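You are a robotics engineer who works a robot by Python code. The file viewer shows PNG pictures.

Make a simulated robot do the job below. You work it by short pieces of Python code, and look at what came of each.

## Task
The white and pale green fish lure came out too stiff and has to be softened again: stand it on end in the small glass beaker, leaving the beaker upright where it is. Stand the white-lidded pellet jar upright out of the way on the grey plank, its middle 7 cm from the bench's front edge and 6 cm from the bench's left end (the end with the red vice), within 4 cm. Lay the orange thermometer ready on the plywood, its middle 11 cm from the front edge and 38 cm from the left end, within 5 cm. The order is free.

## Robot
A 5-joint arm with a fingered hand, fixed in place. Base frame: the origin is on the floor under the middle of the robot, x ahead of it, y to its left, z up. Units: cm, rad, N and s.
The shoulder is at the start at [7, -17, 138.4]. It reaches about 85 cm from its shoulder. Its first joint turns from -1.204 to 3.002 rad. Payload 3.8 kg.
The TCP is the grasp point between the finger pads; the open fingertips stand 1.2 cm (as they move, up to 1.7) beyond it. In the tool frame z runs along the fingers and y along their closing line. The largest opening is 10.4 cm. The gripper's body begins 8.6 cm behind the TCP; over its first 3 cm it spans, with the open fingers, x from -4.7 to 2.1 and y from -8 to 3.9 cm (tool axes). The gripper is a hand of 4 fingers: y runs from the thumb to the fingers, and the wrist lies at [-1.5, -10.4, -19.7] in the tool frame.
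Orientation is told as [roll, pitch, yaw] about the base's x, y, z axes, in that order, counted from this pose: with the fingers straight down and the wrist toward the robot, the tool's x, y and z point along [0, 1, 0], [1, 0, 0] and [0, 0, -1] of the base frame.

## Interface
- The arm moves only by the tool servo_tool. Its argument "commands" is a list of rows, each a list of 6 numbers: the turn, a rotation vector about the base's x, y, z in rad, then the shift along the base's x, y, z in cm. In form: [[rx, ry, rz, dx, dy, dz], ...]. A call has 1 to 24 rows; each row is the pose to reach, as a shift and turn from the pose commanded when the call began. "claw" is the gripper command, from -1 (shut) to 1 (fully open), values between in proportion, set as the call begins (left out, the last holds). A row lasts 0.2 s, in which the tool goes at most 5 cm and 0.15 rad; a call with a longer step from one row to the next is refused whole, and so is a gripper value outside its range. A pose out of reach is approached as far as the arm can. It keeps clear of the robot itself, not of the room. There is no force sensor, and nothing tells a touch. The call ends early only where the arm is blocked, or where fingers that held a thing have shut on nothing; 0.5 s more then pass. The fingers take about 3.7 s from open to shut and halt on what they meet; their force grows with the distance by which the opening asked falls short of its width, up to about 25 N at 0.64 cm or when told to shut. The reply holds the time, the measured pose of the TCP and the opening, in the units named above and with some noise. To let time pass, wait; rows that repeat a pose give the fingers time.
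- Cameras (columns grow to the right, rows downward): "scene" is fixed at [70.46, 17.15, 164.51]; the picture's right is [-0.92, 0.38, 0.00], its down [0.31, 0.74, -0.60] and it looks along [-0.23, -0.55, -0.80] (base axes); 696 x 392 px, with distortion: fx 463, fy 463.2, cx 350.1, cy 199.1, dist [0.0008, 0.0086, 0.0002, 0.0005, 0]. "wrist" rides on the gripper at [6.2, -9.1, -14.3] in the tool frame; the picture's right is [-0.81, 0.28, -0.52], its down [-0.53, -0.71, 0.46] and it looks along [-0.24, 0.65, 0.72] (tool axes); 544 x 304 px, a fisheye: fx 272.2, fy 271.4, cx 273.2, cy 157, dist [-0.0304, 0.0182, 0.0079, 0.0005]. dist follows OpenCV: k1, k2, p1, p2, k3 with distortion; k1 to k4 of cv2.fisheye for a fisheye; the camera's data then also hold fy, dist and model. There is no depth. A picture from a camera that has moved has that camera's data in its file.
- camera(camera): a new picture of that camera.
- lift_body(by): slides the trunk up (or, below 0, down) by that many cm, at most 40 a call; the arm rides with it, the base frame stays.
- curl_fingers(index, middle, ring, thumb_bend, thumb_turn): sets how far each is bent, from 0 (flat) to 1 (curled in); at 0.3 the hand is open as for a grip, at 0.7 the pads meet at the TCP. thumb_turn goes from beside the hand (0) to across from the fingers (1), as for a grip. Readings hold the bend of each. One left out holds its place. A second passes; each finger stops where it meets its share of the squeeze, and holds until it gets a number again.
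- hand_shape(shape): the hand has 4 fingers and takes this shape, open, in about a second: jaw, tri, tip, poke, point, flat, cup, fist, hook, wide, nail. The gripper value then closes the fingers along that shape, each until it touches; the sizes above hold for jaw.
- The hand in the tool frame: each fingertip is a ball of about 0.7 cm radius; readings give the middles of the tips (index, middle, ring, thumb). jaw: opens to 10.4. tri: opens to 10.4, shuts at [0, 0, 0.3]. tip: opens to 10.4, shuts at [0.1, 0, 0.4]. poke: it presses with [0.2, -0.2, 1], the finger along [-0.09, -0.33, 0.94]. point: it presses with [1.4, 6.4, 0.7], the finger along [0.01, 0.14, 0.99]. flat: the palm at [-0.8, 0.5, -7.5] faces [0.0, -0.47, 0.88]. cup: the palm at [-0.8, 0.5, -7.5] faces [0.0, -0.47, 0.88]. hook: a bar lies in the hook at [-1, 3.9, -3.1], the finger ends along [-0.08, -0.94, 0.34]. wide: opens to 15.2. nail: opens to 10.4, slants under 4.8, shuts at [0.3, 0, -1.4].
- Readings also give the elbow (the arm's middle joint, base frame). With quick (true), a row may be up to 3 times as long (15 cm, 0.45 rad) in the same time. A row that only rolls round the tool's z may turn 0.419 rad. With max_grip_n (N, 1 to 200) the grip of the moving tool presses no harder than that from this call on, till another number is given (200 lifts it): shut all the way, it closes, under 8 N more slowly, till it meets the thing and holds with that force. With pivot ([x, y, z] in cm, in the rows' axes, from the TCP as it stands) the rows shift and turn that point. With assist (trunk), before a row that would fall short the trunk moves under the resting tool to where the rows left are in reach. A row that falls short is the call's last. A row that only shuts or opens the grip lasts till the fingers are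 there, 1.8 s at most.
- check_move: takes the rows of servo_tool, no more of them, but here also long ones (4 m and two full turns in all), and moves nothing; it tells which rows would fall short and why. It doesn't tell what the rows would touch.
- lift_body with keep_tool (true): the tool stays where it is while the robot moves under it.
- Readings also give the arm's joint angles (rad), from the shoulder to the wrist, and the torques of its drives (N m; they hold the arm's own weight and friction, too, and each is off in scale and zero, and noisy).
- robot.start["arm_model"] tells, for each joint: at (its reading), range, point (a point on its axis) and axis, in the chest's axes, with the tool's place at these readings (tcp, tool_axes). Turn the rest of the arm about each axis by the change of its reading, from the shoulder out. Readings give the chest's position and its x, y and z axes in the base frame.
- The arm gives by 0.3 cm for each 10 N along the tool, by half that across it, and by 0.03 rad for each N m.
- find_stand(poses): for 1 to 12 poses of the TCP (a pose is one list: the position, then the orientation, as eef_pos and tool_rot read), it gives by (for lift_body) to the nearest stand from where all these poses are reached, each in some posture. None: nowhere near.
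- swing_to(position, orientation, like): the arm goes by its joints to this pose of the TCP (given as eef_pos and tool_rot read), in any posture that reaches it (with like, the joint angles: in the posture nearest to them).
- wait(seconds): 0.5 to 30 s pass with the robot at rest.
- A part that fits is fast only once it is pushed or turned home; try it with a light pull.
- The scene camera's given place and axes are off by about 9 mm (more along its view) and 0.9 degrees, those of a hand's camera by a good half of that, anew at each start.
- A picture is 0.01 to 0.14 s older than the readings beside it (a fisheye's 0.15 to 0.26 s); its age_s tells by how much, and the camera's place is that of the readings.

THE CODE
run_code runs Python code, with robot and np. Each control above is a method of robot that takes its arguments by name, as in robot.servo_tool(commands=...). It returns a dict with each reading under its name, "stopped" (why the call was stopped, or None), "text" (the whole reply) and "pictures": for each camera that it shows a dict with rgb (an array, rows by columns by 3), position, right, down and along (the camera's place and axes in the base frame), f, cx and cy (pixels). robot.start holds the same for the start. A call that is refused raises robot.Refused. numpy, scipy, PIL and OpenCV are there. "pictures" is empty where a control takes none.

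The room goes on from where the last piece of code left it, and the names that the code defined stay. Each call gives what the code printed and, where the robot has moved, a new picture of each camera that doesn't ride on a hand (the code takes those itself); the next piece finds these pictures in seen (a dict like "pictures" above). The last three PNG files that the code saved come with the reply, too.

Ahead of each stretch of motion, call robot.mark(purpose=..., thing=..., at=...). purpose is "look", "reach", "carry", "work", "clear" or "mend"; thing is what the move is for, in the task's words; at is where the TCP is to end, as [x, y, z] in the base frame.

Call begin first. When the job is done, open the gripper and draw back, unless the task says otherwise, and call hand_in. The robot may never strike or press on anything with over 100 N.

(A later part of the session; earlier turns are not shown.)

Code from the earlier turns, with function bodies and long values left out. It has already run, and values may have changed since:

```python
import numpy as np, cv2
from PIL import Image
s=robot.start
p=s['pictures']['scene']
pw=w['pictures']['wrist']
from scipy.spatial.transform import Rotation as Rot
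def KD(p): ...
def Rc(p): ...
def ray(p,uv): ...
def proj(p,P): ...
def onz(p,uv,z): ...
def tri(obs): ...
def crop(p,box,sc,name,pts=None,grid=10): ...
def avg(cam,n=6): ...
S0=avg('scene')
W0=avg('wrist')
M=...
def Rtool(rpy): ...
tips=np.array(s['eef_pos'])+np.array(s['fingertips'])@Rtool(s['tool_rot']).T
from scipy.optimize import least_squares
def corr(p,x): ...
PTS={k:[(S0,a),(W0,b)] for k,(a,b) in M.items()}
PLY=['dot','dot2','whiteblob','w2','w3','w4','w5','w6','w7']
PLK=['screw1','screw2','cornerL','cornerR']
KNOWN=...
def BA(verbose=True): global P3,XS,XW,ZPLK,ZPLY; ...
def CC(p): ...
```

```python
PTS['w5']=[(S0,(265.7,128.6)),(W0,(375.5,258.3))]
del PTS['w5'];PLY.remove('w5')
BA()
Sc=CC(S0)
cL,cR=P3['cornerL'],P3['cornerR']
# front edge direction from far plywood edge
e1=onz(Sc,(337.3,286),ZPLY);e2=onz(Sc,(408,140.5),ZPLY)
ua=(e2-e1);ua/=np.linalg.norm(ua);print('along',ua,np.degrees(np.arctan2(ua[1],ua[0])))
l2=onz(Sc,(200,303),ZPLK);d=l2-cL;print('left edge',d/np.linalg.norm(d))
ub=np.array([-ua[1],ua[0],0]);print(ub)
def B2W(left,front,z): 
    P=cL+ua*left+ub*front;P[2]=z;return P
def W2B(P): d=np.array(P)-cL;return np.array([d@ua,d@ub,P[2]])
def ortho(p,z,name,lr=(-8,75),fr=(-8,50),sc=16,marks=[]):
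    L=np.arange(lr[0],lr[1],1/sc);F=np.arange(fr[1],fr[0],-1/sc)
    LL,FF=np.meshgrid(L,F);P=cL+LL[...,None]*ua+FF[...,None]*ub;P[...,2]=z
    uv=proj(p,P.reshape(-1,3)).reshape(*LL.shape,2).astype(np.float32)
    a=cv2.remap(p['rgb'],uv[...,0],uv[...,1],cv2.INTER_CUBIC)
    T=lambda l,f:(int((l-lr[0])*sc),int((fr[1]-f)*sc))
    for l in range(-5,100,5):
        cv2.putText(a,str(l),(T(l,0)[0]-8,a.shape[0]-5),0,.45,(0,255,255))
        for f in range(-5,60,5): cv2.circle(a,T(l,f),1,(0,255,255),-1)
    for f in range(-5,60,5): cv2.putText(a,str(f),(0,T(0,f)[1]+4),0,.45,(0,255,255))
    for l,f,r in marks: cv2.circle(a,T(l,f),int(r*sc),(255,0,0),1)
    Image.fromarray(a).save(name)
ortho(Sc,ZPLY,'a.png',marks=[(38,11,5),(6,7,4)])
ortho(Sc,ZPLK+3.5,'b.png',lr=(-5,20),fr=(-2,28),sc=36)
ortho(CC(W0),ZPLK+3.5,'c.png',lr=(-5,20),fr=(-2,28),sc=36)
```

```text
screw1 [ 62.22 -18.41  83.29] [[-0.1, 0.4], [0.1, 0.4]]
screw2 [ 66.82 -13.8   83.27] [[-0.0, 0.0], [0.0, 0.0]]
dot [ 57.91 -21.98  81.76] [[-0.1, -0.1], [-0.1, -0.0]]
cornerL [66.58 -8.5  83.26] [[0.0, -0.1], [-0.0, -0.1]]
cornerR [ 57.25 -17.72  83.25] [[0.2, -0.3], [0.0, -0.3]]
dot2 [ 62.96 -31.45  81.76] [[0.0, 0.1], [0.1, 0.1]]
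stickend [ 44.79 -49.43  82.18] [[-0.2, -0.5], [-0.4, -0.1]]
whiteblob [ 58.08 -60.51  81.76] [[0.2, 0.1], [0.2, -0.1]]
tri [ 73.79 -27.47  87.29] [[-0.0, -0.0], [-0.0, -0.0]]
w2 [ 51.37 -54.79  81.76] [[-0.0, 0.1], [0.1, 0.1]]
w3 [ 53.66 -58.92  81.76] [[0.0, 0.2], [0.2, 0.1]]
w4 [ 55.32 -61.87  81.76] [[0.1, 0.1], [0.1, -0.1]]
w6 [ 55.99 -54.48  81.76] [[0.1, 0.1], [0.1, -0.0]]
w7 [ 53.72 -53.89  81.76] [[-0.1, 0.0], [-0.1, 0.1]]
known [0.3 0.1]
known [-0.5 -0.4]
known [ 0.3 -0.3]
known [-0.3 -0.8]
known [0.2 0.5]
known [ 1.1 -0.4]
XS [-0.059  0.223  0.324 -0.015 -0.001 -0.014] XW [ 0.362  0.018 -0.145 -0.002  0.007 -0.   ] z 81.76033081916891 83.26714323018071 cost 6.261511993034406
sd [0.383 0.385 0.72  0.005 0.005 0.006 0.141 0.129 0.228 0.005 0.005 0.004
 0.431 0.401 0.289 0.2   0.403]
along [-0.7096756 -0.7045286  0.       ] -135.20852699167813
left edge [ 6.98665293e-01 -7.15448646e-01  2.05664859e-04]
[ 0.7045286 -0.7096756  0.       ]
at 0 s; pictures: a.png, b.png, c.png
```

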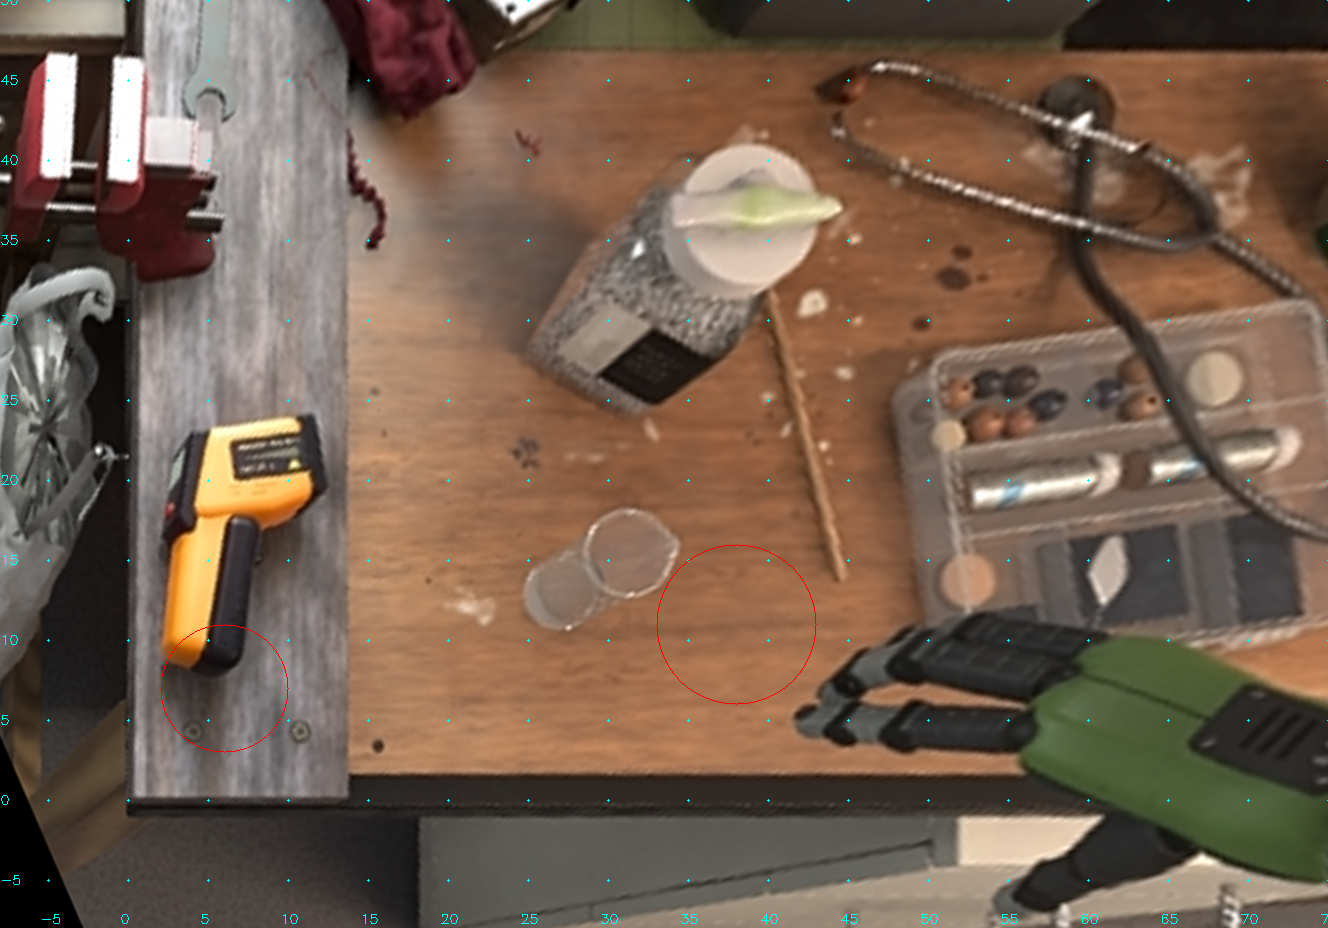

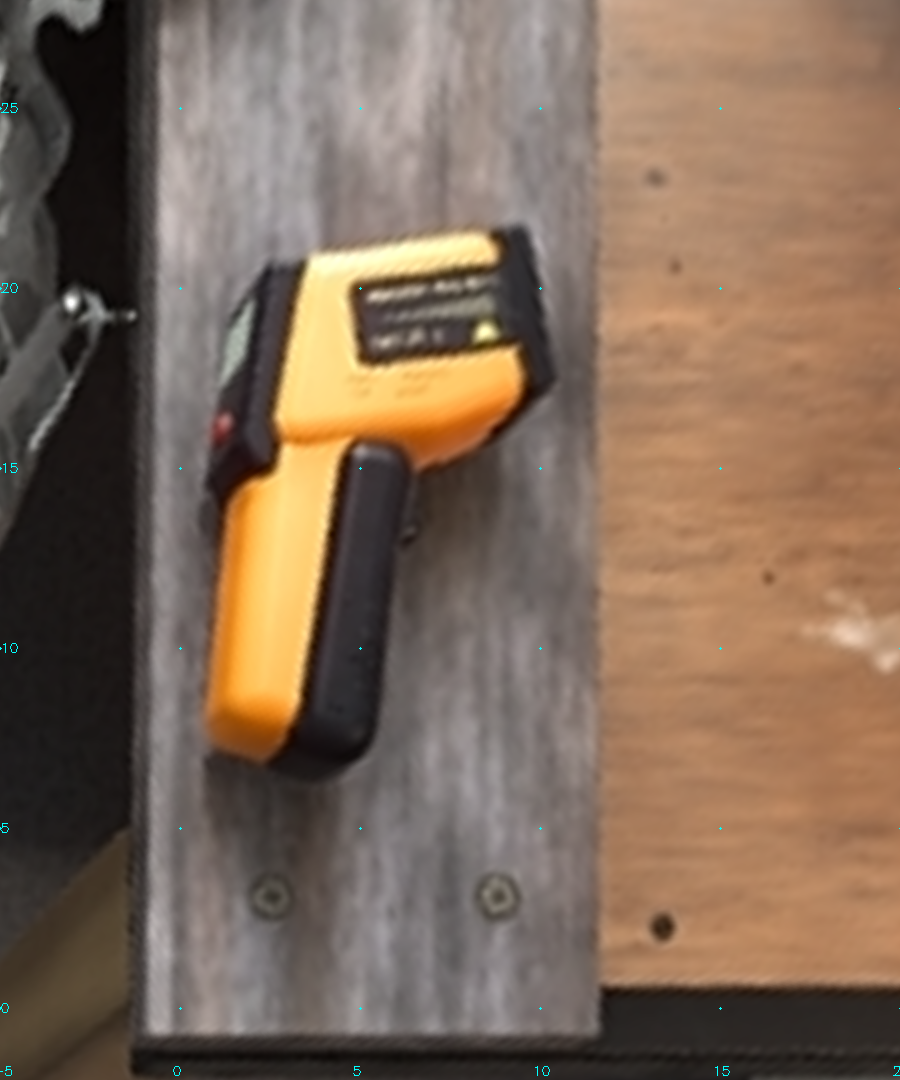

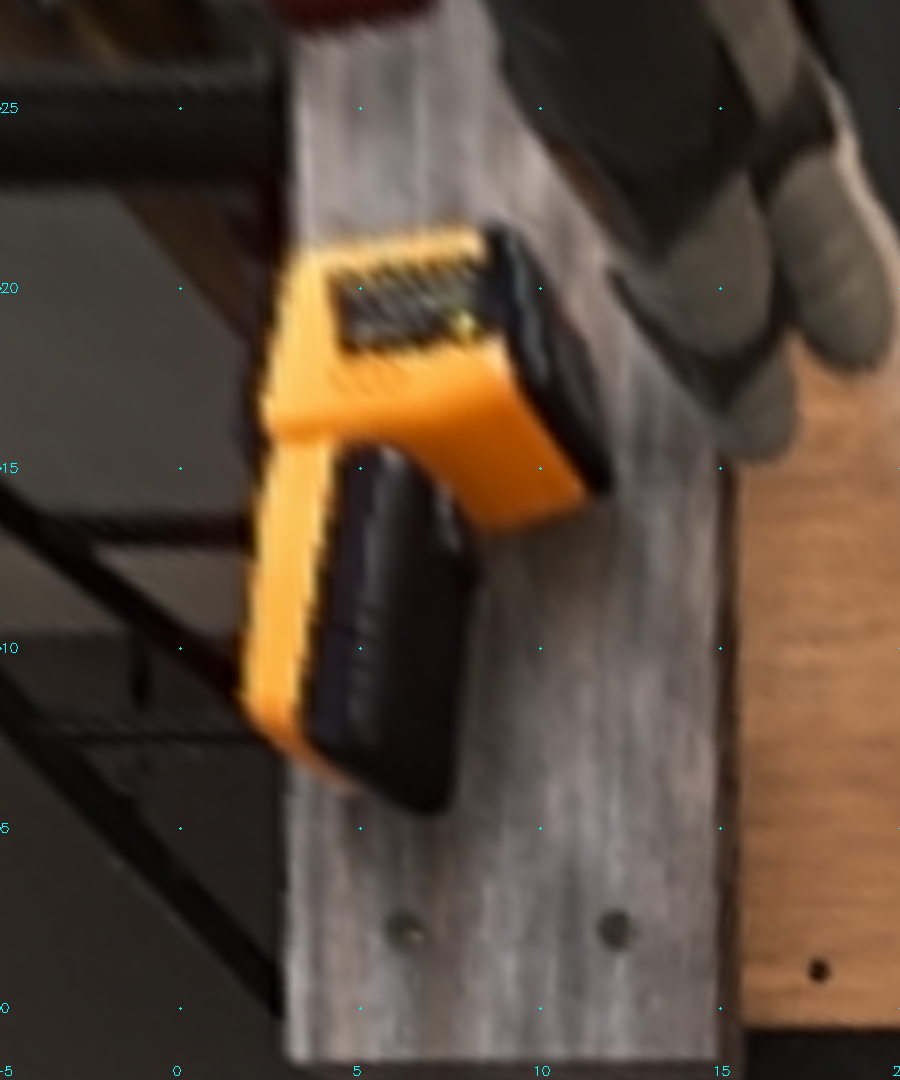

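```python
for z in (87,88,88.5,89,90): print('rim',z,W2B(onz(Sc,(312.2,197.3),z)).round(2),np.linalg.norm(onz(Sc,(300,197.8),z)-onz(Sc,(324.5,196.8),z)))
print('bot',W2B(onz(Sc,(314,215.3),ZPLY)),np.linalg.norm(onz(Sc,(303.5,215.8),ZPLY)-onz(Sc,(324.7,214.8),ZPLY)))
for z in (92,93,94,95,96): print('lid',z,W2B(onz(Sc,(246.5,145.2),z)).round(2),np.linalg.norm(onz(Sc,(228,146.5),z)-onz(Sc,(265,143.5),z)), W2B(onz(Sc,(235.5,157.5),z+.7)).round(2),W2B(onz(Sc,(256.5,129),z+.7)).round(2))
for uv in [(247,201),(279.5,184),(230.5,178)]: print(W2B(onz(Sc,uv,ZPLY)))
AM=s['arm_model'];Q0=np.array(AM['at']);AX=np.array(AM['axis']);PT=np.array(AM['point']);RG=np.array(AM['range'])
JI=[0,1,3,5,6]
def FK(q,h,full=False):
    R=np.eye(3);t=np.zeros(3);pts=[]
    for j,qq in zip(JI,q):
        pts.append(R@PT[j]+t)
        Rj=Rot.from_rotvec(AX[j]/np.linalg.norm(AX[j])*(qq-Q0[j])).as_matrix()
        t=t+R@(PT[j]-Rj@PT[j]);R=R@Rj
    c=np.array([0.04,-0.05,h])
    P=R@np.array(AM['tcp'])+t+c;Rt=R@np.array(AM['tool_axes']).T
    return (P,Rt,np.array(pts)+c) if full else (P,Rt)
LO=np.r_[RG[JI,0],138.39-83.6];HI=np.r_[RG[JI,1],138.39+10.4]
def IK(P,R,x0=None,n=1,wr=30):
    out=[]
    def f(x):
        p,r=FK(x[:5],x[5]);return np.r_[p-P,wr*Rot.from_matrix(r@R.T).as_rotvec()]
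    rng=np.random.default_rng(0)
    for i in range(n):
        xi=(np.r_[Q0[JI],138.39] if x0 is None else np.array(x0)) if i==0 else LO+(HI-LO)*rng.random(6)
        o=least_squares(f,np.clip(xi,LO+1e-4,HI-1e-4),bounds=(LO,HI),x_scale=[1,1,1,1,1,40],max_nfev=60)
        out.append((np.linalg.norm(o.fun),o.x))
    out.sort(key=lambda a:a[0]);return out
print(FK(Q0[JI],138.39,True))
print(B2W(4,13,85),B2W(38,11,83),B2W(30,29,94),B2W(27.2,13,88),B2W(6,7,94))
import time;t=time.time();print(IK(B2W(4,13,85),Rtool([0,0,0.7]),n=4),time.time()-t)
print(robot.find_stand(poses=[list(B2W(4,13,85))+[0,0,0.7]])['text'])
crop(S0,(220,120,275,170),22,'a.png',grid=5)
```

```text
rim 87 [27.87 13.43 87.  ] 5.037975380457428
rim 88 [27.24 13.05 88.  ] 4.972646302529499
rim 88.5 [26.92 12.86 88.5 ] 4.939981763565555
rim 89 [26.61 12.68 89.  ] 4.907317224601594
rim 90 [25.97 12.3  90.  ] 4.841988146673677
bot [27.0504349  12.94022178 81.76033082] 4.529294119889505
lid 92 [31.34 30.08 92.  ] 7.676253001879268 [27.03 29.95 92.7 ] [35.72 30.09 92.7 ]
lid 93 [30.62 29.45 93.  ] 7.569811183638656 [26.36 29.31 93.7 ] [34.92 29.45 93.7 ]
lid 94 [29.89 28.82 94.  ] 7.463369365398036 [25.69 28.68 94.7 ] [34.13 28.81 94.7 ]
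lid 95 [29.17 28.19 95.  ] 7.3569275471574285 [25.02 28.04 95.7 ] [33.34 28.18 95.7 ]
lid 96 [28.45 27.56 96.  ] 7.250485728916826 [24.35 27.41 96.7 ] [32.55 27.54 96.7 ]
[24.58191056 27.98699272 81.76033082]
[31.56112625 23.72861228 81.76033082]
[28.63613513 34.70035824 81.76033082]
(array([ 42.61, -25.9 , 106.  ]), array([[-5.e-04,  1.e+00,  5.e-04],
       [ 1.e+00,  5.e-04,  4.e-04],
       [ 4.e-04,  5.e-04, -1.e+00]]), array([[  7.03, -10.06, 138.4 ],
       [  7.03, -16.98, 138.4 ],
       [ 29.55, -38.83, 151.7 ],
       [ 32.16, -27.41, 125.72],
       [ 35.47, -27.41, 121.33]]))
[ 72.9026804  -20.54070455  85.        ] [ 47.36465296 -43.07532579  83.        ] [ 65.72357254 -50.2132577   94.        ] [ 56.43820659 -36.88576809  88.        ] [ 67.2561576  -17.69170818  94.        ]
[(np.float64(12.186972096526272), array([ 9.95580513e-01, -1.94101845e-02,  9.20174859e-01, -1.38818239e+00,
       -6.00099278e-01,  1.15093435e+02])), (np.float64(12.18697209789994), array([ 9.95538866e-01, -1.94111920e-02,  9.20149959e-01, -1.38811184e+00,
       -6.00096735e-01,  1.15096485e+02])), (np.float64(18.432913720187756), array([-0.47388749,  2.56563   ,  1.66385525,  0.40032524,  2.1039357 ,
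       92.8801311 ])), (np.float64(18.432913789362846), array([-0.47388642,  2.56562999,  1.66385311,  0.40032931,  2.10393848,
       92.87974545]))] 0.08678507804870605
by: None
at 0 s; pictures: scene, a.png
```

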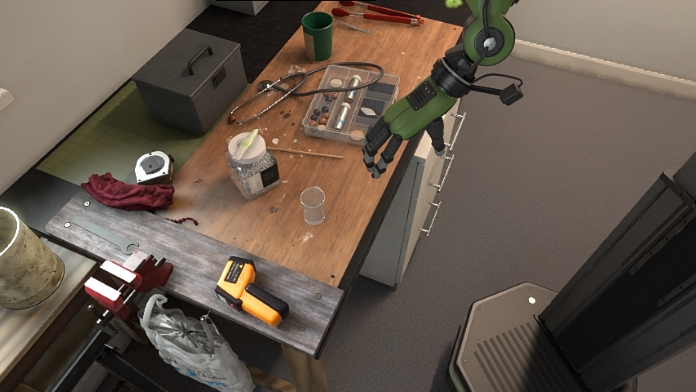

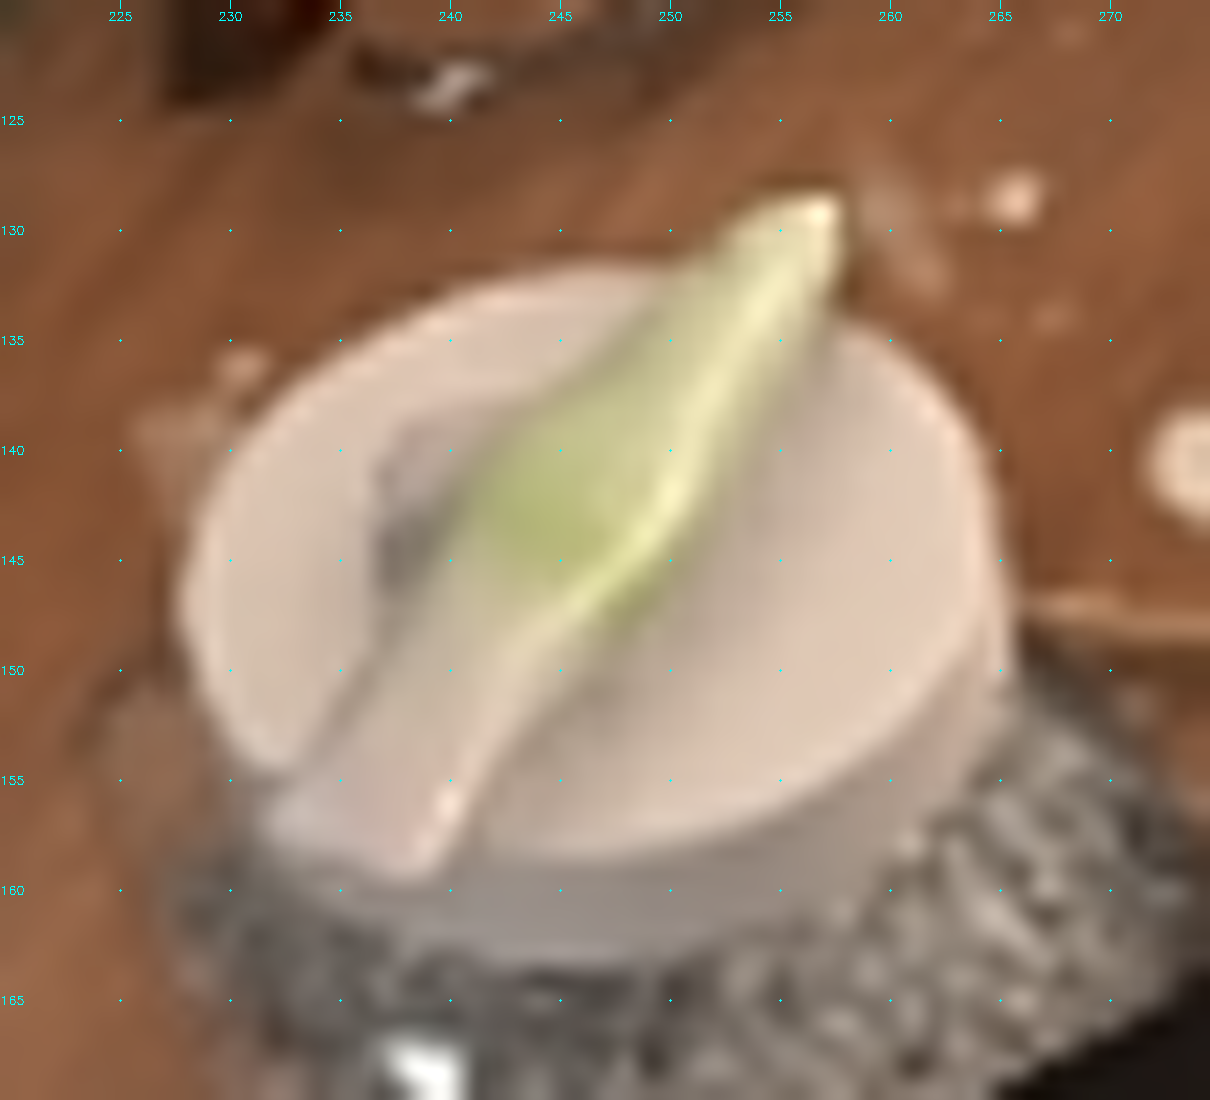

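```python
for rows in ([[0,0,0,0,0,-10]],[[0,0,0,0,0,-30]],[[0,0,0,10,0,0]],[[0,0,-0.78,23,-24.5,-5]],[[0,0,0.5,0,0,0]],[[0,0,0,0,-15,0]]):
    r=robot.check_move(commands=rows);print(rows,{k:v for k,v in r.items() if k not in('pictures','text')})
def Rgrip(yaw,tilt,pitch=0):
    # y horizontal at yaw; tilt>0: index side down; pitch>0: fingers lean forward (finger side up)
    return Rot.from_euler('z',yaw).as_matrix()@Rot.from_euler('y',-pitch).as_matrix()@Rot.from_euler('x',-tilt).as_matrix()@Rtool([0,0,0])
D=np.radians
def sols(P,R,n=8):
    o=IK(P,R,n=n);res=[]
    for e,x in o:
        if e<0.3 and not any(np.abs(x-y).max()<0.05 for y in res):res.append(x)
    return res,o[0][0]
np.set_printoptions(precision=2,suppress=True,linewidth=160)
PL=B2W(27.5,29,94.4)
for t in (-45,-30,-15,0,15,30,45):
  for pt in (0,15,30):
    r,e=sols(PL,Rgrip(D(-45),D(t),D(pt)));print('lure',t,pt,round(e,1),r)
```

```text
[[0, 0, 0, 0, 0, -10]] {'stopped': None, 'would fall short': "row 1 (row 1: the arm can't take that pose from this posture; short by 9.7 cm and 0.0 rad; the last pose is in reach with the trunk moved by -10.0 cm; with assist the robot looks for a place from which the rows are in reach)", 'fingertips at the last pose, as now bent (base frame)': [[48.4, -25.3, 95.7], [48.5, -27.0, 95.6], [48.5, -28.7, 96.0], [36.7, -25.9, 95.8]]}
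[[0, 0, 0, 0, 0, -30]] {'stopped': None, 'would fall short': "row 1 (row 1: the arm can't take that pose from this posture; short by 29.7 cm and 0.0 rad; the last pose is in reach with the trunk moved by -30.0 cm; with assist the robot looks for a place from which the rows are in reach)", 'fingertips at the last pose, as now bent (base frame)': [[48.4, -25.3, 75.7], [48.5, -27.0, 75.6], [48.5, -28.7, 76.0], [36.7, -25.9, 75.8]]}
[[0, 0, 0, 10, 0, 0]] {'stopped': None, 'would fall short': 'row 1 (row 1: joint 2 at its end (1 is at the shoulder); short by 6.3 cm and 0.0 rad; no clear posture reaches the last pose from here; it does with the tool turned by [-0.262, 0.0, 0.0] rad about the base axes; with assist the robot looks for a place from which the rows are in reach)', 'fingertips at the last pose, as now bent (base frame)': [[58.4, -25.3, 105.7], [58.5, -27.0, 105.6], [58.5, -28.7, 106.0], [46.7, -25.9, 105.8]]}
[[0, 0, -0.78, 23, -24.5, -5]] {'stopped': None, 'would fall short': "row 1 (row 1: the arm can't take that pose from this posture; short by 32.8 cm and 0.75 rad; the last pose is in reach with the trunk moved by -25.0 cm; with assist the robot looks for a place from which the rows are in reach)", 'fingertips at the last pose, as now bent (base frame)': [[70.1, -54.0, 100.7], [69.0, -55.3, 100.6], [67.8, -56.5, 101.0], [61.4, -46.2, 100.8]]}
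[[0, 0, 0.5, 0, 0, 0]] {'stopped': None, 'would fall short': "row 1 (row 1: the arm can't take that pose from this posture; short by 0.1 cm and 0.454 rad; no clear posture reaches the last pose from here; it does with the tool turned by [0.244, -0.454, 0.0] rad about the base axes; with assist the robot looks for a place from which the rows are in reach)", 'fingertips at the last pose, as now bent (base frame)': [[47.4, -22.6, 105.7], [48.3, -24.0, 105.6], [49.1, -25.5, 106.0], [37.4, -28.7, 105.8]]}
[[0, 0, 0, 0, -15, 0]] {'stopped': None, 'would fall short': "row 1 (row 1: the arm can't take that pose from this posture; short by 14.4 cm and 0.0 rad; no clear posture reaches the last pose from here; with assist the robot looks for a place from which the rows are in reach)", 'fingertips at the last pose, as now bent (base frame)': [[48.4, -40.3, 105.7], [48.5, -42.0, 105.6], [48.5, -43.7, 106.0], [36.7, -40.9, 105.8]]}
lure -45 0 4.0 []
lure -45 15 3.1 []
lure -45 30 1.0 []
lure -30 0 0.0 [array([ 2.12,  0.54,  0.03, -1.32,  0.38, 81.89])]
lure -30 15 0.0 [array([ 2.07,  0.5 ,  0.36, -1.37,  0.33, 72.39])]
lure -30 30 0.0 [array([ -0.66,   2.33,   1.55,  -0.46,   2.96, 102.15]), array([ 2.06,  0.47,  0.52, -1.27,  0.25, 65.37])]
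lure -15 0 0.0 [array([ 1.67,  0.52,  0.66, -1.63,  0.34, 89.98])]
lure -15 15 0.0 [array([ 1.55,  0.52,  1.01, -1.62,  0.33, 85.27]), array([  0.86,   0.42,   0.12,  -0.1 ,   0.65, 144.48])]
lure -15 30 0.0 [array([  0.51,   0.61,   1.46,  -0.92,   0.82, 119.1 ]), array([ 1.42,  0.54,  1.27, -1.51,  0.33, 82.35])]
lure 0 0 0.0 [array([  0.89,   0.47,   0.83,  -1.19,   0.5 , 128.18]), array([  1.03,   0.5 ,   0.98,  -1.47,   0.42, 116.08])]
lure 0 15 1.4 []
lure 0 30 3.3 []
lure 15 0 5.6 []
lure 15 15 7.1 []
lure 15 30 8.9 []
lure 30 0 11.3 []
lure 30 15 12.8 []
lure 30 30 14.6 []
lure 45 0 17.0 []
lure 45 15 18.5 []
lure 45 30 20.2 []
at 0 s; pictures: scene
```

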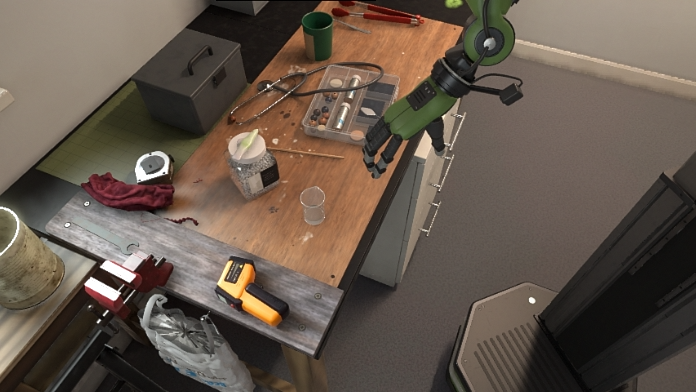

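```python
def IK5(P,con,h,q0,off=np.zeros(3)):
    def f(q):
        p,r=FK(q,h);return np.r_[p+r@off-P,30*np.array(con(r))]
    o=least_squares(f,np.clip(q0,LO[:5]+1e-3,HI[:5]-1e-3),bounds=(LO[:5],HI[:5]),max_nfev=100)
    return o.x,np.linalg.norm(o.fun)
def ytp(R):
    y=R[:,1];yaw=np.arctan2(y[1],y[0]);pitch=np.arcsin(y[2])
    R0=Rgrip(yaw,0,pitch);tilt=np.arctan2(R[:,0]@R0[:,2],R[:,0]@R0[:,0]);return np.array([yaw,tilt,pitch])
def c_yp(yaw,pitch): return lambda R:(ytp(R)-[yaw,0,pitch])[[0,2]]
def c_tp(tilt,pitch): return lambda R:(ytp(R)-[0,tilt,pitch])[[1,2]]
qn=np.array([0.7,0.4,1.1,-1.1,0.3])
def show(n,P,con,h,q0=qn):
    q,e=IK5(P,con,h,q0);p,R,pts=FK(q,h,True);print('  ',n,'e%.1f'%e,q,'ytp',np.degrees(ytp(R)).round(0),'elbow',pts[2].round(0),'wrist',pts[3].round(0));return q,R
for h in (138.4,132,126,120,114,108):
    print(h)
    show('lure',B2W(27.3,29,94.6),c_yp(D(-45),0),h)
    show('rel',B2W(27.1,13,91),c_tp(D(-90),0),h,[0,.4,1.5,0,1.5])
    q,R=show('th',B2W(4,12,84.9),c_yp(D(38),0),h)
    show('thp',B2W(35,8,83.4),c_tp(ytp(R)[1],0),h)
    q,R=show('jar body',B2W(30.1,29,89),c_yp(D(-76),0),h)
    show('jar body p',B2W(6,7,90.5),c_tp(ytp(R)[1],0),h)
    q,R=show('jar body2',B2W(30.1,29,89),c_yp(D(14),0),h)
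    show('jar body2 p',B2W(6,7,90.5),c_tp(ytp(R)[1],0),h)
    q,R=show('jar lid',B2W(30.1,29,92.5),c_tp(0,0),h)
    show('jar lid p',B2W(6,7,94),c_tp(0,0),h)
```

```text
138.4
   lure e0.0 [ 0.95  0.43  0.36 -0.75  0.52] ytp [-45.  -4.  -0.] elbow [ 34. -31. 123.] wrist [ 58. -43. 114.]
   rel e0.0 [0.14 0.4  0.75 0.67 1.97] ytp [-56. -90.  -0.] elbow [ 14. -30. 108.] wrist [ 34. -39.  90.]
   th e0.0 [ 0.78  0.01  0.34 -0.24 -0.89] ytp [38. 37.  0.] elbow [ 33. -17. 116.] wrist [ 57. -18. 101.]
   thp e0.0 [-0.12  0.42  1.52 -0.59 -0.36] ytp [21. 37. -0.] elbow [  6. -31. 107.] wrist [ 34. -32. 100.]
   jar body e0.3 [ 0.56  0.47  0.54 -0.21  1.55] ytp [-76. -48.  -0.] elbow [ 26. -32. 114.] wrist [ 48. -44. 101.]
   jar body p e0.0 [ 0.32  0.07  1.19 -0.51  1.15] ytp [-48. -48.  -0.] elbow [ 21. -19. 107.] wrist [ 49. -20. 103.]
   jar body2 e0.0 [ 0.65  0.41  0.55 -0.33 -0.61] ytp [14. 44. -0.] elbow [ 28. -30. 115.] wrist [ 52. -41. 104.]
   jar body2 p e0.0 [ 0.39 -0.02  1.2  -0.64 -1.03] ytp [44. 44.  0.] elbow [ 23. -16. 108.] wrist [ 51. -16. 106.]
   jar lid e0.1 [ 0.99  0.46  0.18 -0.62  0.41] ytp [-42.  -0.   0.] elbow [ 34. -32. 124.] wrist [ 57. -44. 112.]
   jar lid p e0.0 [ 0.59  0.03  1.15 -1.1   0.05] ytp [-3.  0.  0.] elbow [ 28. -18. 112.] wrist [ 57. -19. 114.]
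132
   lure e0.0 [ 0.88  0.46  0.72 -1.07  0.52] ytp [-45.  -1.   0.] elbow [ 32. -32. 115.] wrist [ 59. -42. 114.]
   rel e0.0 [-0.    0.5   1.14  0.43  2.07] ytp [-53. -90.  -0.] elbow [ 10. -33. 102.] wrist [ 34. -40.  90.]
   th e0.0 [ 0.62  0.01  0.89 -0.62 -0.89] ytp [38. 38.  0.] elbow [ 29. -17. 106.] wrist [ 57. -18. 101.]
   thp e0.0 [-0.14  0.49  1.76 -0.82 -0.27] ytp [18. 38. -0.] elbow [  6. -33. 102.] wrist [ 34. -32. 100.]
   jar body e0.0 [ 0.56  0.51  0.92 -0.82  1.39] ytp [-76. -31.  -0.] elbow [ 25. -33. 108.] wrist [ 52. -43. 105.]
   jar body p e0.0 [ 0.42  0.07  1.4  -1.01  0.88] ytp [-40. -31.   0.] elbow [ 24. -19. 102.] wrist [ 52. -20. 107.]
   jar body2 e0.0 [ 0.54  0.45  0.95 -0.61 -0.58] ytp [14. 46.  0.] elbow [ 25. -32. 107.] wrist [ 52. -40. 104.]
   jar body2 p e0.0 [ 0.38 -0.03  1.43 -0.82 -1.07] ytp [45. 46.  0.] elbow [ 22. -16. 102.] wrist [ 51. -16. 105.]
   jar lid e0.0 [ 0.83  0.48  0.73 -1.04  0.55] ytp [-47.   0.  -0.] elbow [ 31. -33. 114.] wrist [ 57. -44. 112.]
   jar lid p e0.0 [ 0.62  0.04  1.32 -1.3   0.05] ytp [-3. -0.  0.] elbow [ 29. -18. 106.] wrist [ 57. -19. 114.]
126
   lure e0.0 [ 0.91  0.48  0.87 -1.25  0.48] ytp [-45.   0.  -0.] elbow [ 33. -33. 110.] wrist [ 59. -42. 114.]
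   rel e0.0 [-0.07  0.62  1.38  0.28  2.19] ytp [-50. -90.  -0.] elbow [  8. -37.  98.] wrist [ 35. -41.  90.]
   th e0.0 [ 0.61  0.01  1.12 -0.84 -0.89] ytp [38. 38.  0.] elbow [ 29. -17. 100.] wrist [ 57. -18. 101.]
   thp e0.0 [-0.12  0.55  1.94 -1.06 -0.18] ytp [14. 38. -0.] elbow [  7. -35.  97.] wrist [ 35. -31. 100.]
   jar body e0.0 [ 0.63  0.53  1.06 -1.11  1.28] ytp [-76. -24.  -0.] elbow [ 27. -34. 104.] wrist [ 54. -42. 106.]
   jar body p e0.0 [ 0.52  0.07  1.5  -1.27  0.73] ytp [-34. -24.  -0.] elbow [ 26. -19.  98.] wrist [ 53. -20. 108.]
   jar body2 e0.0 [ 0.52  0.49  1.17 -0.79 -0.58] ytp [14. 49. -0.] elbow [ 24. -33. 101.] wrist [ 52. -39. 103.]
   jar body2 p e0.0 [ 0.4  -0.03  1.59 -0.97 -1.12] ytp [47. 49. -0.] elbow [ 23. -16.  96.] wrist [ 50. -16. 105.]
   jar lid e0.0 [ 0.85  0.51  0.89 -1.24  0.57] ytp [-50.  -0.   0.] elbow [ 31. -34. 109.] wrist [ 58. -43. 112.]
   jar lid p e0.0 [ 0.69  0.04  1.42 -1.46  0.05] ytp [-4.  0. -0.] elbow [ 31. -18. 102.] wrist [ 57. -19. 114.]
120
   lure e0.0 [ 0.98  0.49  0.95 -1.39  0.45] ytp [-45.   0.   0.] elbow [ 34. -33. 106.] wrist [ 59. -42. 114.]
   rel e0.0 [-0.11  0.76  1.55  0.17  2.32] ytp [-47. -90.  -0.] elbow [  7. -40.  95.] wrist [ 35. -43.  90.]
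   th e0.0 [ 0.64  0.02  1.28 -1.03 -0.89] ytp [38. 38.  0.] elbow [ 30. -18.  94.] wrist [ 57. -18. 101.]
   thp e0.0 [-0.04  0.58  2.08 -1.32 -0.12] ytp [ 8. 38. -0.] elbow [  9. -36.  92.] wrist [ 36. -30. 100.]
   jar body e0.0 [ 0.71  0.55  1.14 -1.31  1.2 ] ytp [-76. -21.  -0.] elbow [ 28. -35. 100.] wrist [ 55. -42. 107.]
   jar body p e0.0 [ 0.62  0.07  1.57 -1.47  0.65] ytp [-31. -21.   0.] elbow [ 29. -19.  94.] wrist [ 54. -20. 108.]
   jar body2 e0.0 [ 0.54  0.52  1.32 -0.93 -0.61] ytp [14. 51. -0.] elbow [ 25. -34.  96.] wrist [ 52. -39. 102.]
   jar body2 p e0.0 [ 0.44 -0.04  1.72 -1.11 -1.16] ytp [48. 51.  0.] elbow [ 24. -16.  91.] wrist [ 50. -16. 104.]
   jar lid e0.0 [ 0.91  0.53  0.99 -1.4   0.54] ytp [-50.  -0.   0.] elbow [ 32. -34. 104.] wrist [ 58. -43. 112.]
   jar lid p e0.0 [ 0.78  0.04  1.48 -1.62  0.05] ytp [-4. -0. -0.] elbow [ 33. -18.  98.] wrist [ 57. -19. 114.]
114
   lure e0.0 [ 1.08  0.5   0.98 -1.5   0.41] ytp [-45.  -1.  -0.] elbow [ 35. -33. 103.] wrist [ 59. -42. 114.]
   rel e0.0 [-0.14  0.93  1.67  0.12  2.49] ytp [-43. -90.  -0.] elbow [  7. -44.  93.] wrist [ 35. -44.  90.]
   th e0.0 [ 0.7   0.02  1.39 -1.2  -0.9 ] ytp [38. 38.  0.] elbow [ 31. -18.  90.] wrist [ 57. -18. 101.]
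   thp e0.0 [ 0.09  0.59  2.17 -1.58 -0.11] ytp [ 2. 38. -0.] elbow [ 13. -36.  86.] wrist [ 36. -28. 100.]
   jar body e0.0 [ 0.81  0.57  1.2  -1.46  1.14] ytp [-76. -20.   0.] elbow [ 30. -35.  96.] wrist [ 55. -42. 107.]
   jar body p e0.0 [ 0.73  0.07  1.62 -1.63  0.62] ytp [-30. -20.   0.] elbow [ 32. -19.  91.] wrist [ 54. -19. 109.]
   jar body2 e0.0 [ 0.58  0.54  1.43 -1.06 -0.65] ytp [14. 54.  0.] elbow [ 26. -35.  91.] wrist [ 52. -38. 102.]
   jar body2 p e0.0 [ 0.52 -0.04  1.81 -1.24 -1.2 ] ytp [49. 54.  0.] elbow [ 26. -16.  86.] wrist [ 49. -16. 103.]
   jar lid e0.0 [ 1.    0.54  1.03 -1.51  0.48] ytp [-50.   0.  -0.] elbow [ 33. -35. 101.] wrist [ 58. -43. 112.]
   jar lid p e0.0 [ 0.89  0.04  1.5  -1.75  0.04] ytp [-4. -0. -0.] elbow [ 35. -18.  95.] wrist [ 57. -19. 114.]
108
   lure e0.0 [ 1.19  0.51  0.97 -1.59  0.38] ytp [-45.  -3.   0.] elbow [ 36. -34. 100.] wrist [ 59. -43. 114.]
   rel e0.0 [-0.14  1.11  1.73  0.14  2.66] ytp [-38. -90.  -0.] elbow [  8. -47.  93.] wrist [ 36. -46.  90.]
   th e0.0 [ 0.79  0.02  1.45 -1.35 -0.9 ] ytp [38. 38. -0.] elbow [ 33. -18.  86.] wrist [ 57. -18. 101.]
   thp e0.0 [ 0.26  0.59  2.23 -1.82 -0.14] ytp [-2. 38. -0.] elbow [ 17. -36.  82.] wrist [ 37. -28. 100.]
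   jar body e0.0 [ 0.91  0.58  1.24 -1.58  1.09] ytp [-76. -20.  -0.] elbow [ 31. -36.  93.] wrist [ 55. -42. 107.]
   jar body p e0.0 [ 0.85  0.07  1.64 -1.76  0.62] ytp [-31. -20.  -0.] elbow [ 34. -19.  88.] wrist [ 54. -19. 108.]
   jar body2 e0.0 [ 0.66  0.56  1.5  -1.18 -0.71] ytp [14. 57. -0.] elbow [ 27. -35.  87.] wrist [ 52. -38. 101.]
   jar body2 p e0.0 [ 0.61 -0.04  1.88 -1.37 -1.24] ytp [50. 57.  0.] elbow [ 29. -16.  82.] wrist [ 49. -16. 103.]
   jar lid e0.0 [ 1.12  0.55  1.03 -1.6   0.39] ytp [-47.  -0.   0.] elbow [ 34. -35.  98.] wrist [ 57. -44. 112.]
   jar lid p e0.0 [ 1.02  0.04  1.48 -1.86  0.04] ytp [-4. -0. -0.] elbow [ 37. -18.  93.] wrist [ 57. -19. 114.]
at 0 s; pictures: none, as the robot has not moved
```

```python
H=130.0
qpre,e=IK5(B2W(27.3,29,99.8),c_yp(D(-45),0),H,qn);print(qpre,e,FK(qpre,138.39)[0])
qs=Q0[JI]
for a in np.linspace(0,1,6):
    p_,R_,pts=FK(qs+(qpre-qs)*a,138.39,True);print(p_,np.degrees(ytp(R_)),pts[2])
def ease(n,k=0.25):
    t=(np.arange(n*20)+.5)/(n*20);v=np.minimum(1,np.minimum(t,1-t)/k);v=np.sin(v*np.pi/2);c=np.cumsum(v);return (c/c[-1])[19::20]
def optpath(qa,qb,h,n=16,w=0.02,lift=0):
    Pa,Pb=FK(qa,h)[0],FK(qb,h)[0];al=np.linspace(0,1,n+1)[1:-1]
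    def f(x):
        Q=np.vstack([qa,x.reshape(-1,5),qb]);F=[FK(q,h) for q in Q]
        r=[np.diff(Q,axis=0).ravel(),3*np.diff(Q,2,axis=0).ravel()]
        for a,(p_,R_) in zip(al,F[1:-1]): r.append(w*(p_-(Pa+(Pb-Pa)*a+[0,0,lift*4*a*(1-a)])))
        for A,B in zip(F[:-1],F[1:]): r.append(1.5*Rot.from_matrix(B[1]@A[1].T).as_rotvec())
        return np.concatenate(r)
    o=least_squares(f,(qa+(qb-qa)*al[:,None]).ravel(),bounds=(np.tile(LO[:5]+.05,n-1),np.tile(HI[:5]-.08,n-1)),max_nfev=25)
    return np.vstack([qa,o.x.reshape(-1,5),qb])
QP=optpath(qs,qpre,138.39,w=0.03)
for q in QP:
    p_,R_,pts=FK(q,138.39,True);print(q,p_,np.degrees(ytp(R_)).round(0),pts[2].round(0),pts[3].round(0))
from scipy.interpolate import CubicSpline
def rows_from(Q,h,P0,R0):
    out=[]
    for q in Q:
        p_,R_=FK(q,h);out.append(np.r_[Rot.from_matrix(R_@R0.T).as_rotvec(),p_-P0].tolist())
    return out
def steps(rows):
    a=np.vstack([np.zeros(6),rows]);return np.linalg.norm(np.diff(a[:,3:],axis=0),axis=1).max(),max((Rot.from_rotvec(y[:3])*Rot.from_rotvec(x[:3]).inv()).magnitude() for x,y in zip(a[:-1],a[1:]))
Q1=CubicSpline(np.linspace(0,1,len(QP)),QP)(ease(22))
rows=rows_from(Q1,138.39,*FK(qs,138.39));print(steps(rows))
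print(robot.check_move(commands=rows)['text'])
```

```text
[ 0.92  0.48  0.89 -1.28  0.48] 6.656495596238989e-14 [ 67.64 -48.31 108.19]
[ 42.61 -25.9  106.  ] [ 0.03 -0.02  0.03] [ 29.55 -38.83 151.7 ]
[ 56.23 -43.86 121.13] [-12.23  10.44  32.62] [ 17.79 -47.11 150.15]
[ 54.54 -62.78 130.09] [-37.46   9.23  48.58] [ 10.49 -50.8  140.75]
[ 50.02 -72.9  124.38] [-63.13   1.11  41.29] [ 11.82 -49.36 128.9 ]
[ 54.94 -67.82 112.22] [-65.07   1.08  19.91] [ 21.03 -42.99 121.4 ]
[ 67.64 -48.31 108.19] [-45.     0.17   0.  ] [ 32.83 -32.66 122.59]
[-0.92  2.44  2.35 -0.78  2.44] [ 42.61 -25.9  106.  ] [ 0. -0.  0.] [ 30. -39. 152.] [ 32. -27. 126.]
[-0.85  2.23  2.33 -0.76  2.29] [ 43.48 -28.31 107.16] [-3. -2.  4.] [ 25. -44. 150.] [ 31. -30. 126.]
[-0.77  2.02  2.32 -0.75  2.13] [ 44.15 -30.38 107.99] [-5. -5.  9.] [ 19. -48. 147.] [ 31. -32. 126.]
[-0.69  1.81  2.3  -0.75  1.98] [ 44.86 -32.17 108.52] [-9. -7. 13.] [ 14. -50. 143.] [ 30. -34. 125.]
[-0.6   1.6   2.27 -0.75  1.83] [ 45.73 -33.76 108.8 ] [-12.  -9.  18.] [ 10. -51. 138.] [ 29. -35. 124.]
[-0.51  1.41  2.24 -0.76  1.67] [ 46.86 -35.21 108.84] [-17. -11.  22.] [  7. -50. 132.] [ 29. -35. 123.]
[-0.41  1.22  2.19 -0.79  1.53] [ 48.31 -36.56 108.68] [-22. -13.  26.] [  5. -49. 127.] [ 30. -36. 121.]
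[-0.3   1.06  2.14 -0.82  1.39] [ 50.12 -37.81 108.33] [-26. -14.  28.] [  5. -47. 122.] [ 31. -36. 120.]
[-0.18  0.91  2.06 -0.86  1.25] [ 52.28 -38.97 107.85] [-31. -15.  29.] [  6. -44. 117.] [ 33. -35. 119.]
[-0.05  0.79  1.98 -0.92  1.13] [ 54.75 -40.05 107.33] [-35. -15.  28.] [  9. -41. 114.] [ 36. -35. 119.]
[ 0.08  0.69  1.87 -0.97  1.01] [ 57.41 -41.12 106.86] [-38. -14.  27.] [ 12. -39. 112.] [ 40. -35. 119.]
[ 0.21  0.61  1.75 -1.03  0.9 ] [ 60.08 -42.26 106.52] [-40. -12.  24.] [ 16. -36. 112.] [ 43. -35. 120.]
[ 0.35  0.56  1.6  -1.09  0.81] [ 62.57 -43.52 106.36] [-42. -10.  21.] [ 20. -35. 112.] [ 47. -36. 121.]
[ 0.5   0.52  1.44 -1.15  0.72] [ 64.7  -44.87 106.43] [-43.  -7.  16.] [ 24. -34. 114.] [ 51. -37. 122.]
[ 0.64  0.5   1.27 -1.2   0.63] [ 66.31 -46.24 106.74] [-44.  -4.  11.] [ 27. -33. 116.] [ 54. -39. 124.]
[ 0.78  0.49  1.08 -1.24  0.55] [ 67.29 -47.47 107.32] [-45.  -2.   6.] [ 30. -33. 119.] [ 57. -40. 126.]
[ 0.92  0.48  0.89 -1.28  0.48] [ 67.64 -48.31 108.19] [-45.   0.   0.] [ 33. -33. 123.] [ 59. -42. 128.]
(np.float64(2.6083524443919215), 0.09209025246548427)
every row is in reach
fingertips at the last pose, as now bent (base frame): [[72.1, -52.0, 107.9], [71.0, -53.2, 107.8], [69.8, -54.4, 108.2], [63.4, -44.1, 108.0]]
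at 0 s; pictures: scene
```

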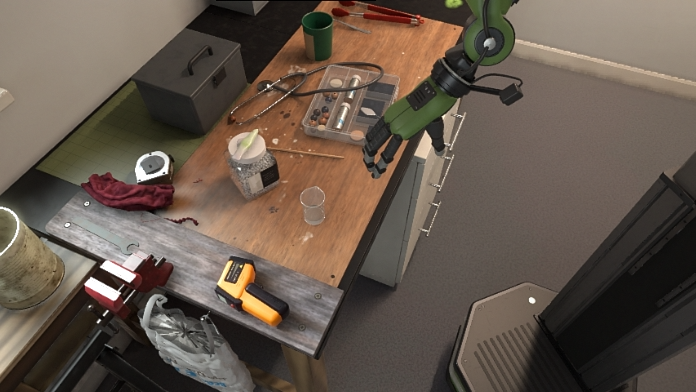

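```python
def st(r):
    global LAST
    LAST=r
    print('stopped',r['stopped'],'| t',r['t'],'pos',r['eef_pos'],'ytp',np.degrees(ytp(Rtool(r['tool_rot']))).round(1),'open',r['opening'],'bend',r['bend'],'\n tips',r['fingertips'],'\n q',r['joint angles'],'tau',r['joint torques'],'chest',r['chest position'])
    q=np.array(r['joint angles'])[JI];p_,R_=FK(q,r['chest position'][2]);print(' FK err',(np.array(r['eef_pos'])-p_).round(2),Rot.from_matrix(Rtool(r['tool_rot'])@R_.T).as_rotvec().round(3))
robot.mark(purpose='reach',thing='white and pale green fish lure',at=FK(qpre,138.39)[0].tolist())
r=robot.servo_tool(commands=rows,claw=0.0);st(r)
W1=avg('wrist');S1=avg('scene');R1=r
Image.fromarray(W1['rgb']).resize((1632,912),Image.LANCZOS).save('a.png')
pts=[B2W(25.9,29,94.3),B2W(34.4,29.1,94.3),B2W(30.2,29.1,93.6)]
crop(W1,(150,170,330,304),8,'b.png',proj(CC(W1),pts))
def tipsW(r): return np.array(r['eef_pos'])+np.array(r['fingertips'])@Rtool(r['tool_rot']).T
crop(S1,(170,60,310,200),8,'c.png',proj(CC(S1),tipsW(r)))
```

```text
stopped None | t 4.8 pos [67.66, -48.29, 108.12] ytp [-44.9   0.1  -0.1] open 5.25 bend [0.5, 0.5, 0.5, 0.5, 1.0] 
 tips [[0.59, 3.35, 0.38], [-1.04, 3.33, 0.27], [-2.74, 3.43, 0.02], [0.01, -3.35, 0.32]] 
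 q [0.925, 0.48, 0.0, 0.885, 0.0, -1.278, 0.475] tau [14.14, 7.35, -0.15, 8.49, 0.0, 0.6, 0.09] chest [0.03, -0.05, 138.39]
 FK err [-0.02  0.07 -0.02] [ 0. -0.  0.]
at 5 s; pictures: scene, a.png, b.png, c.png
```

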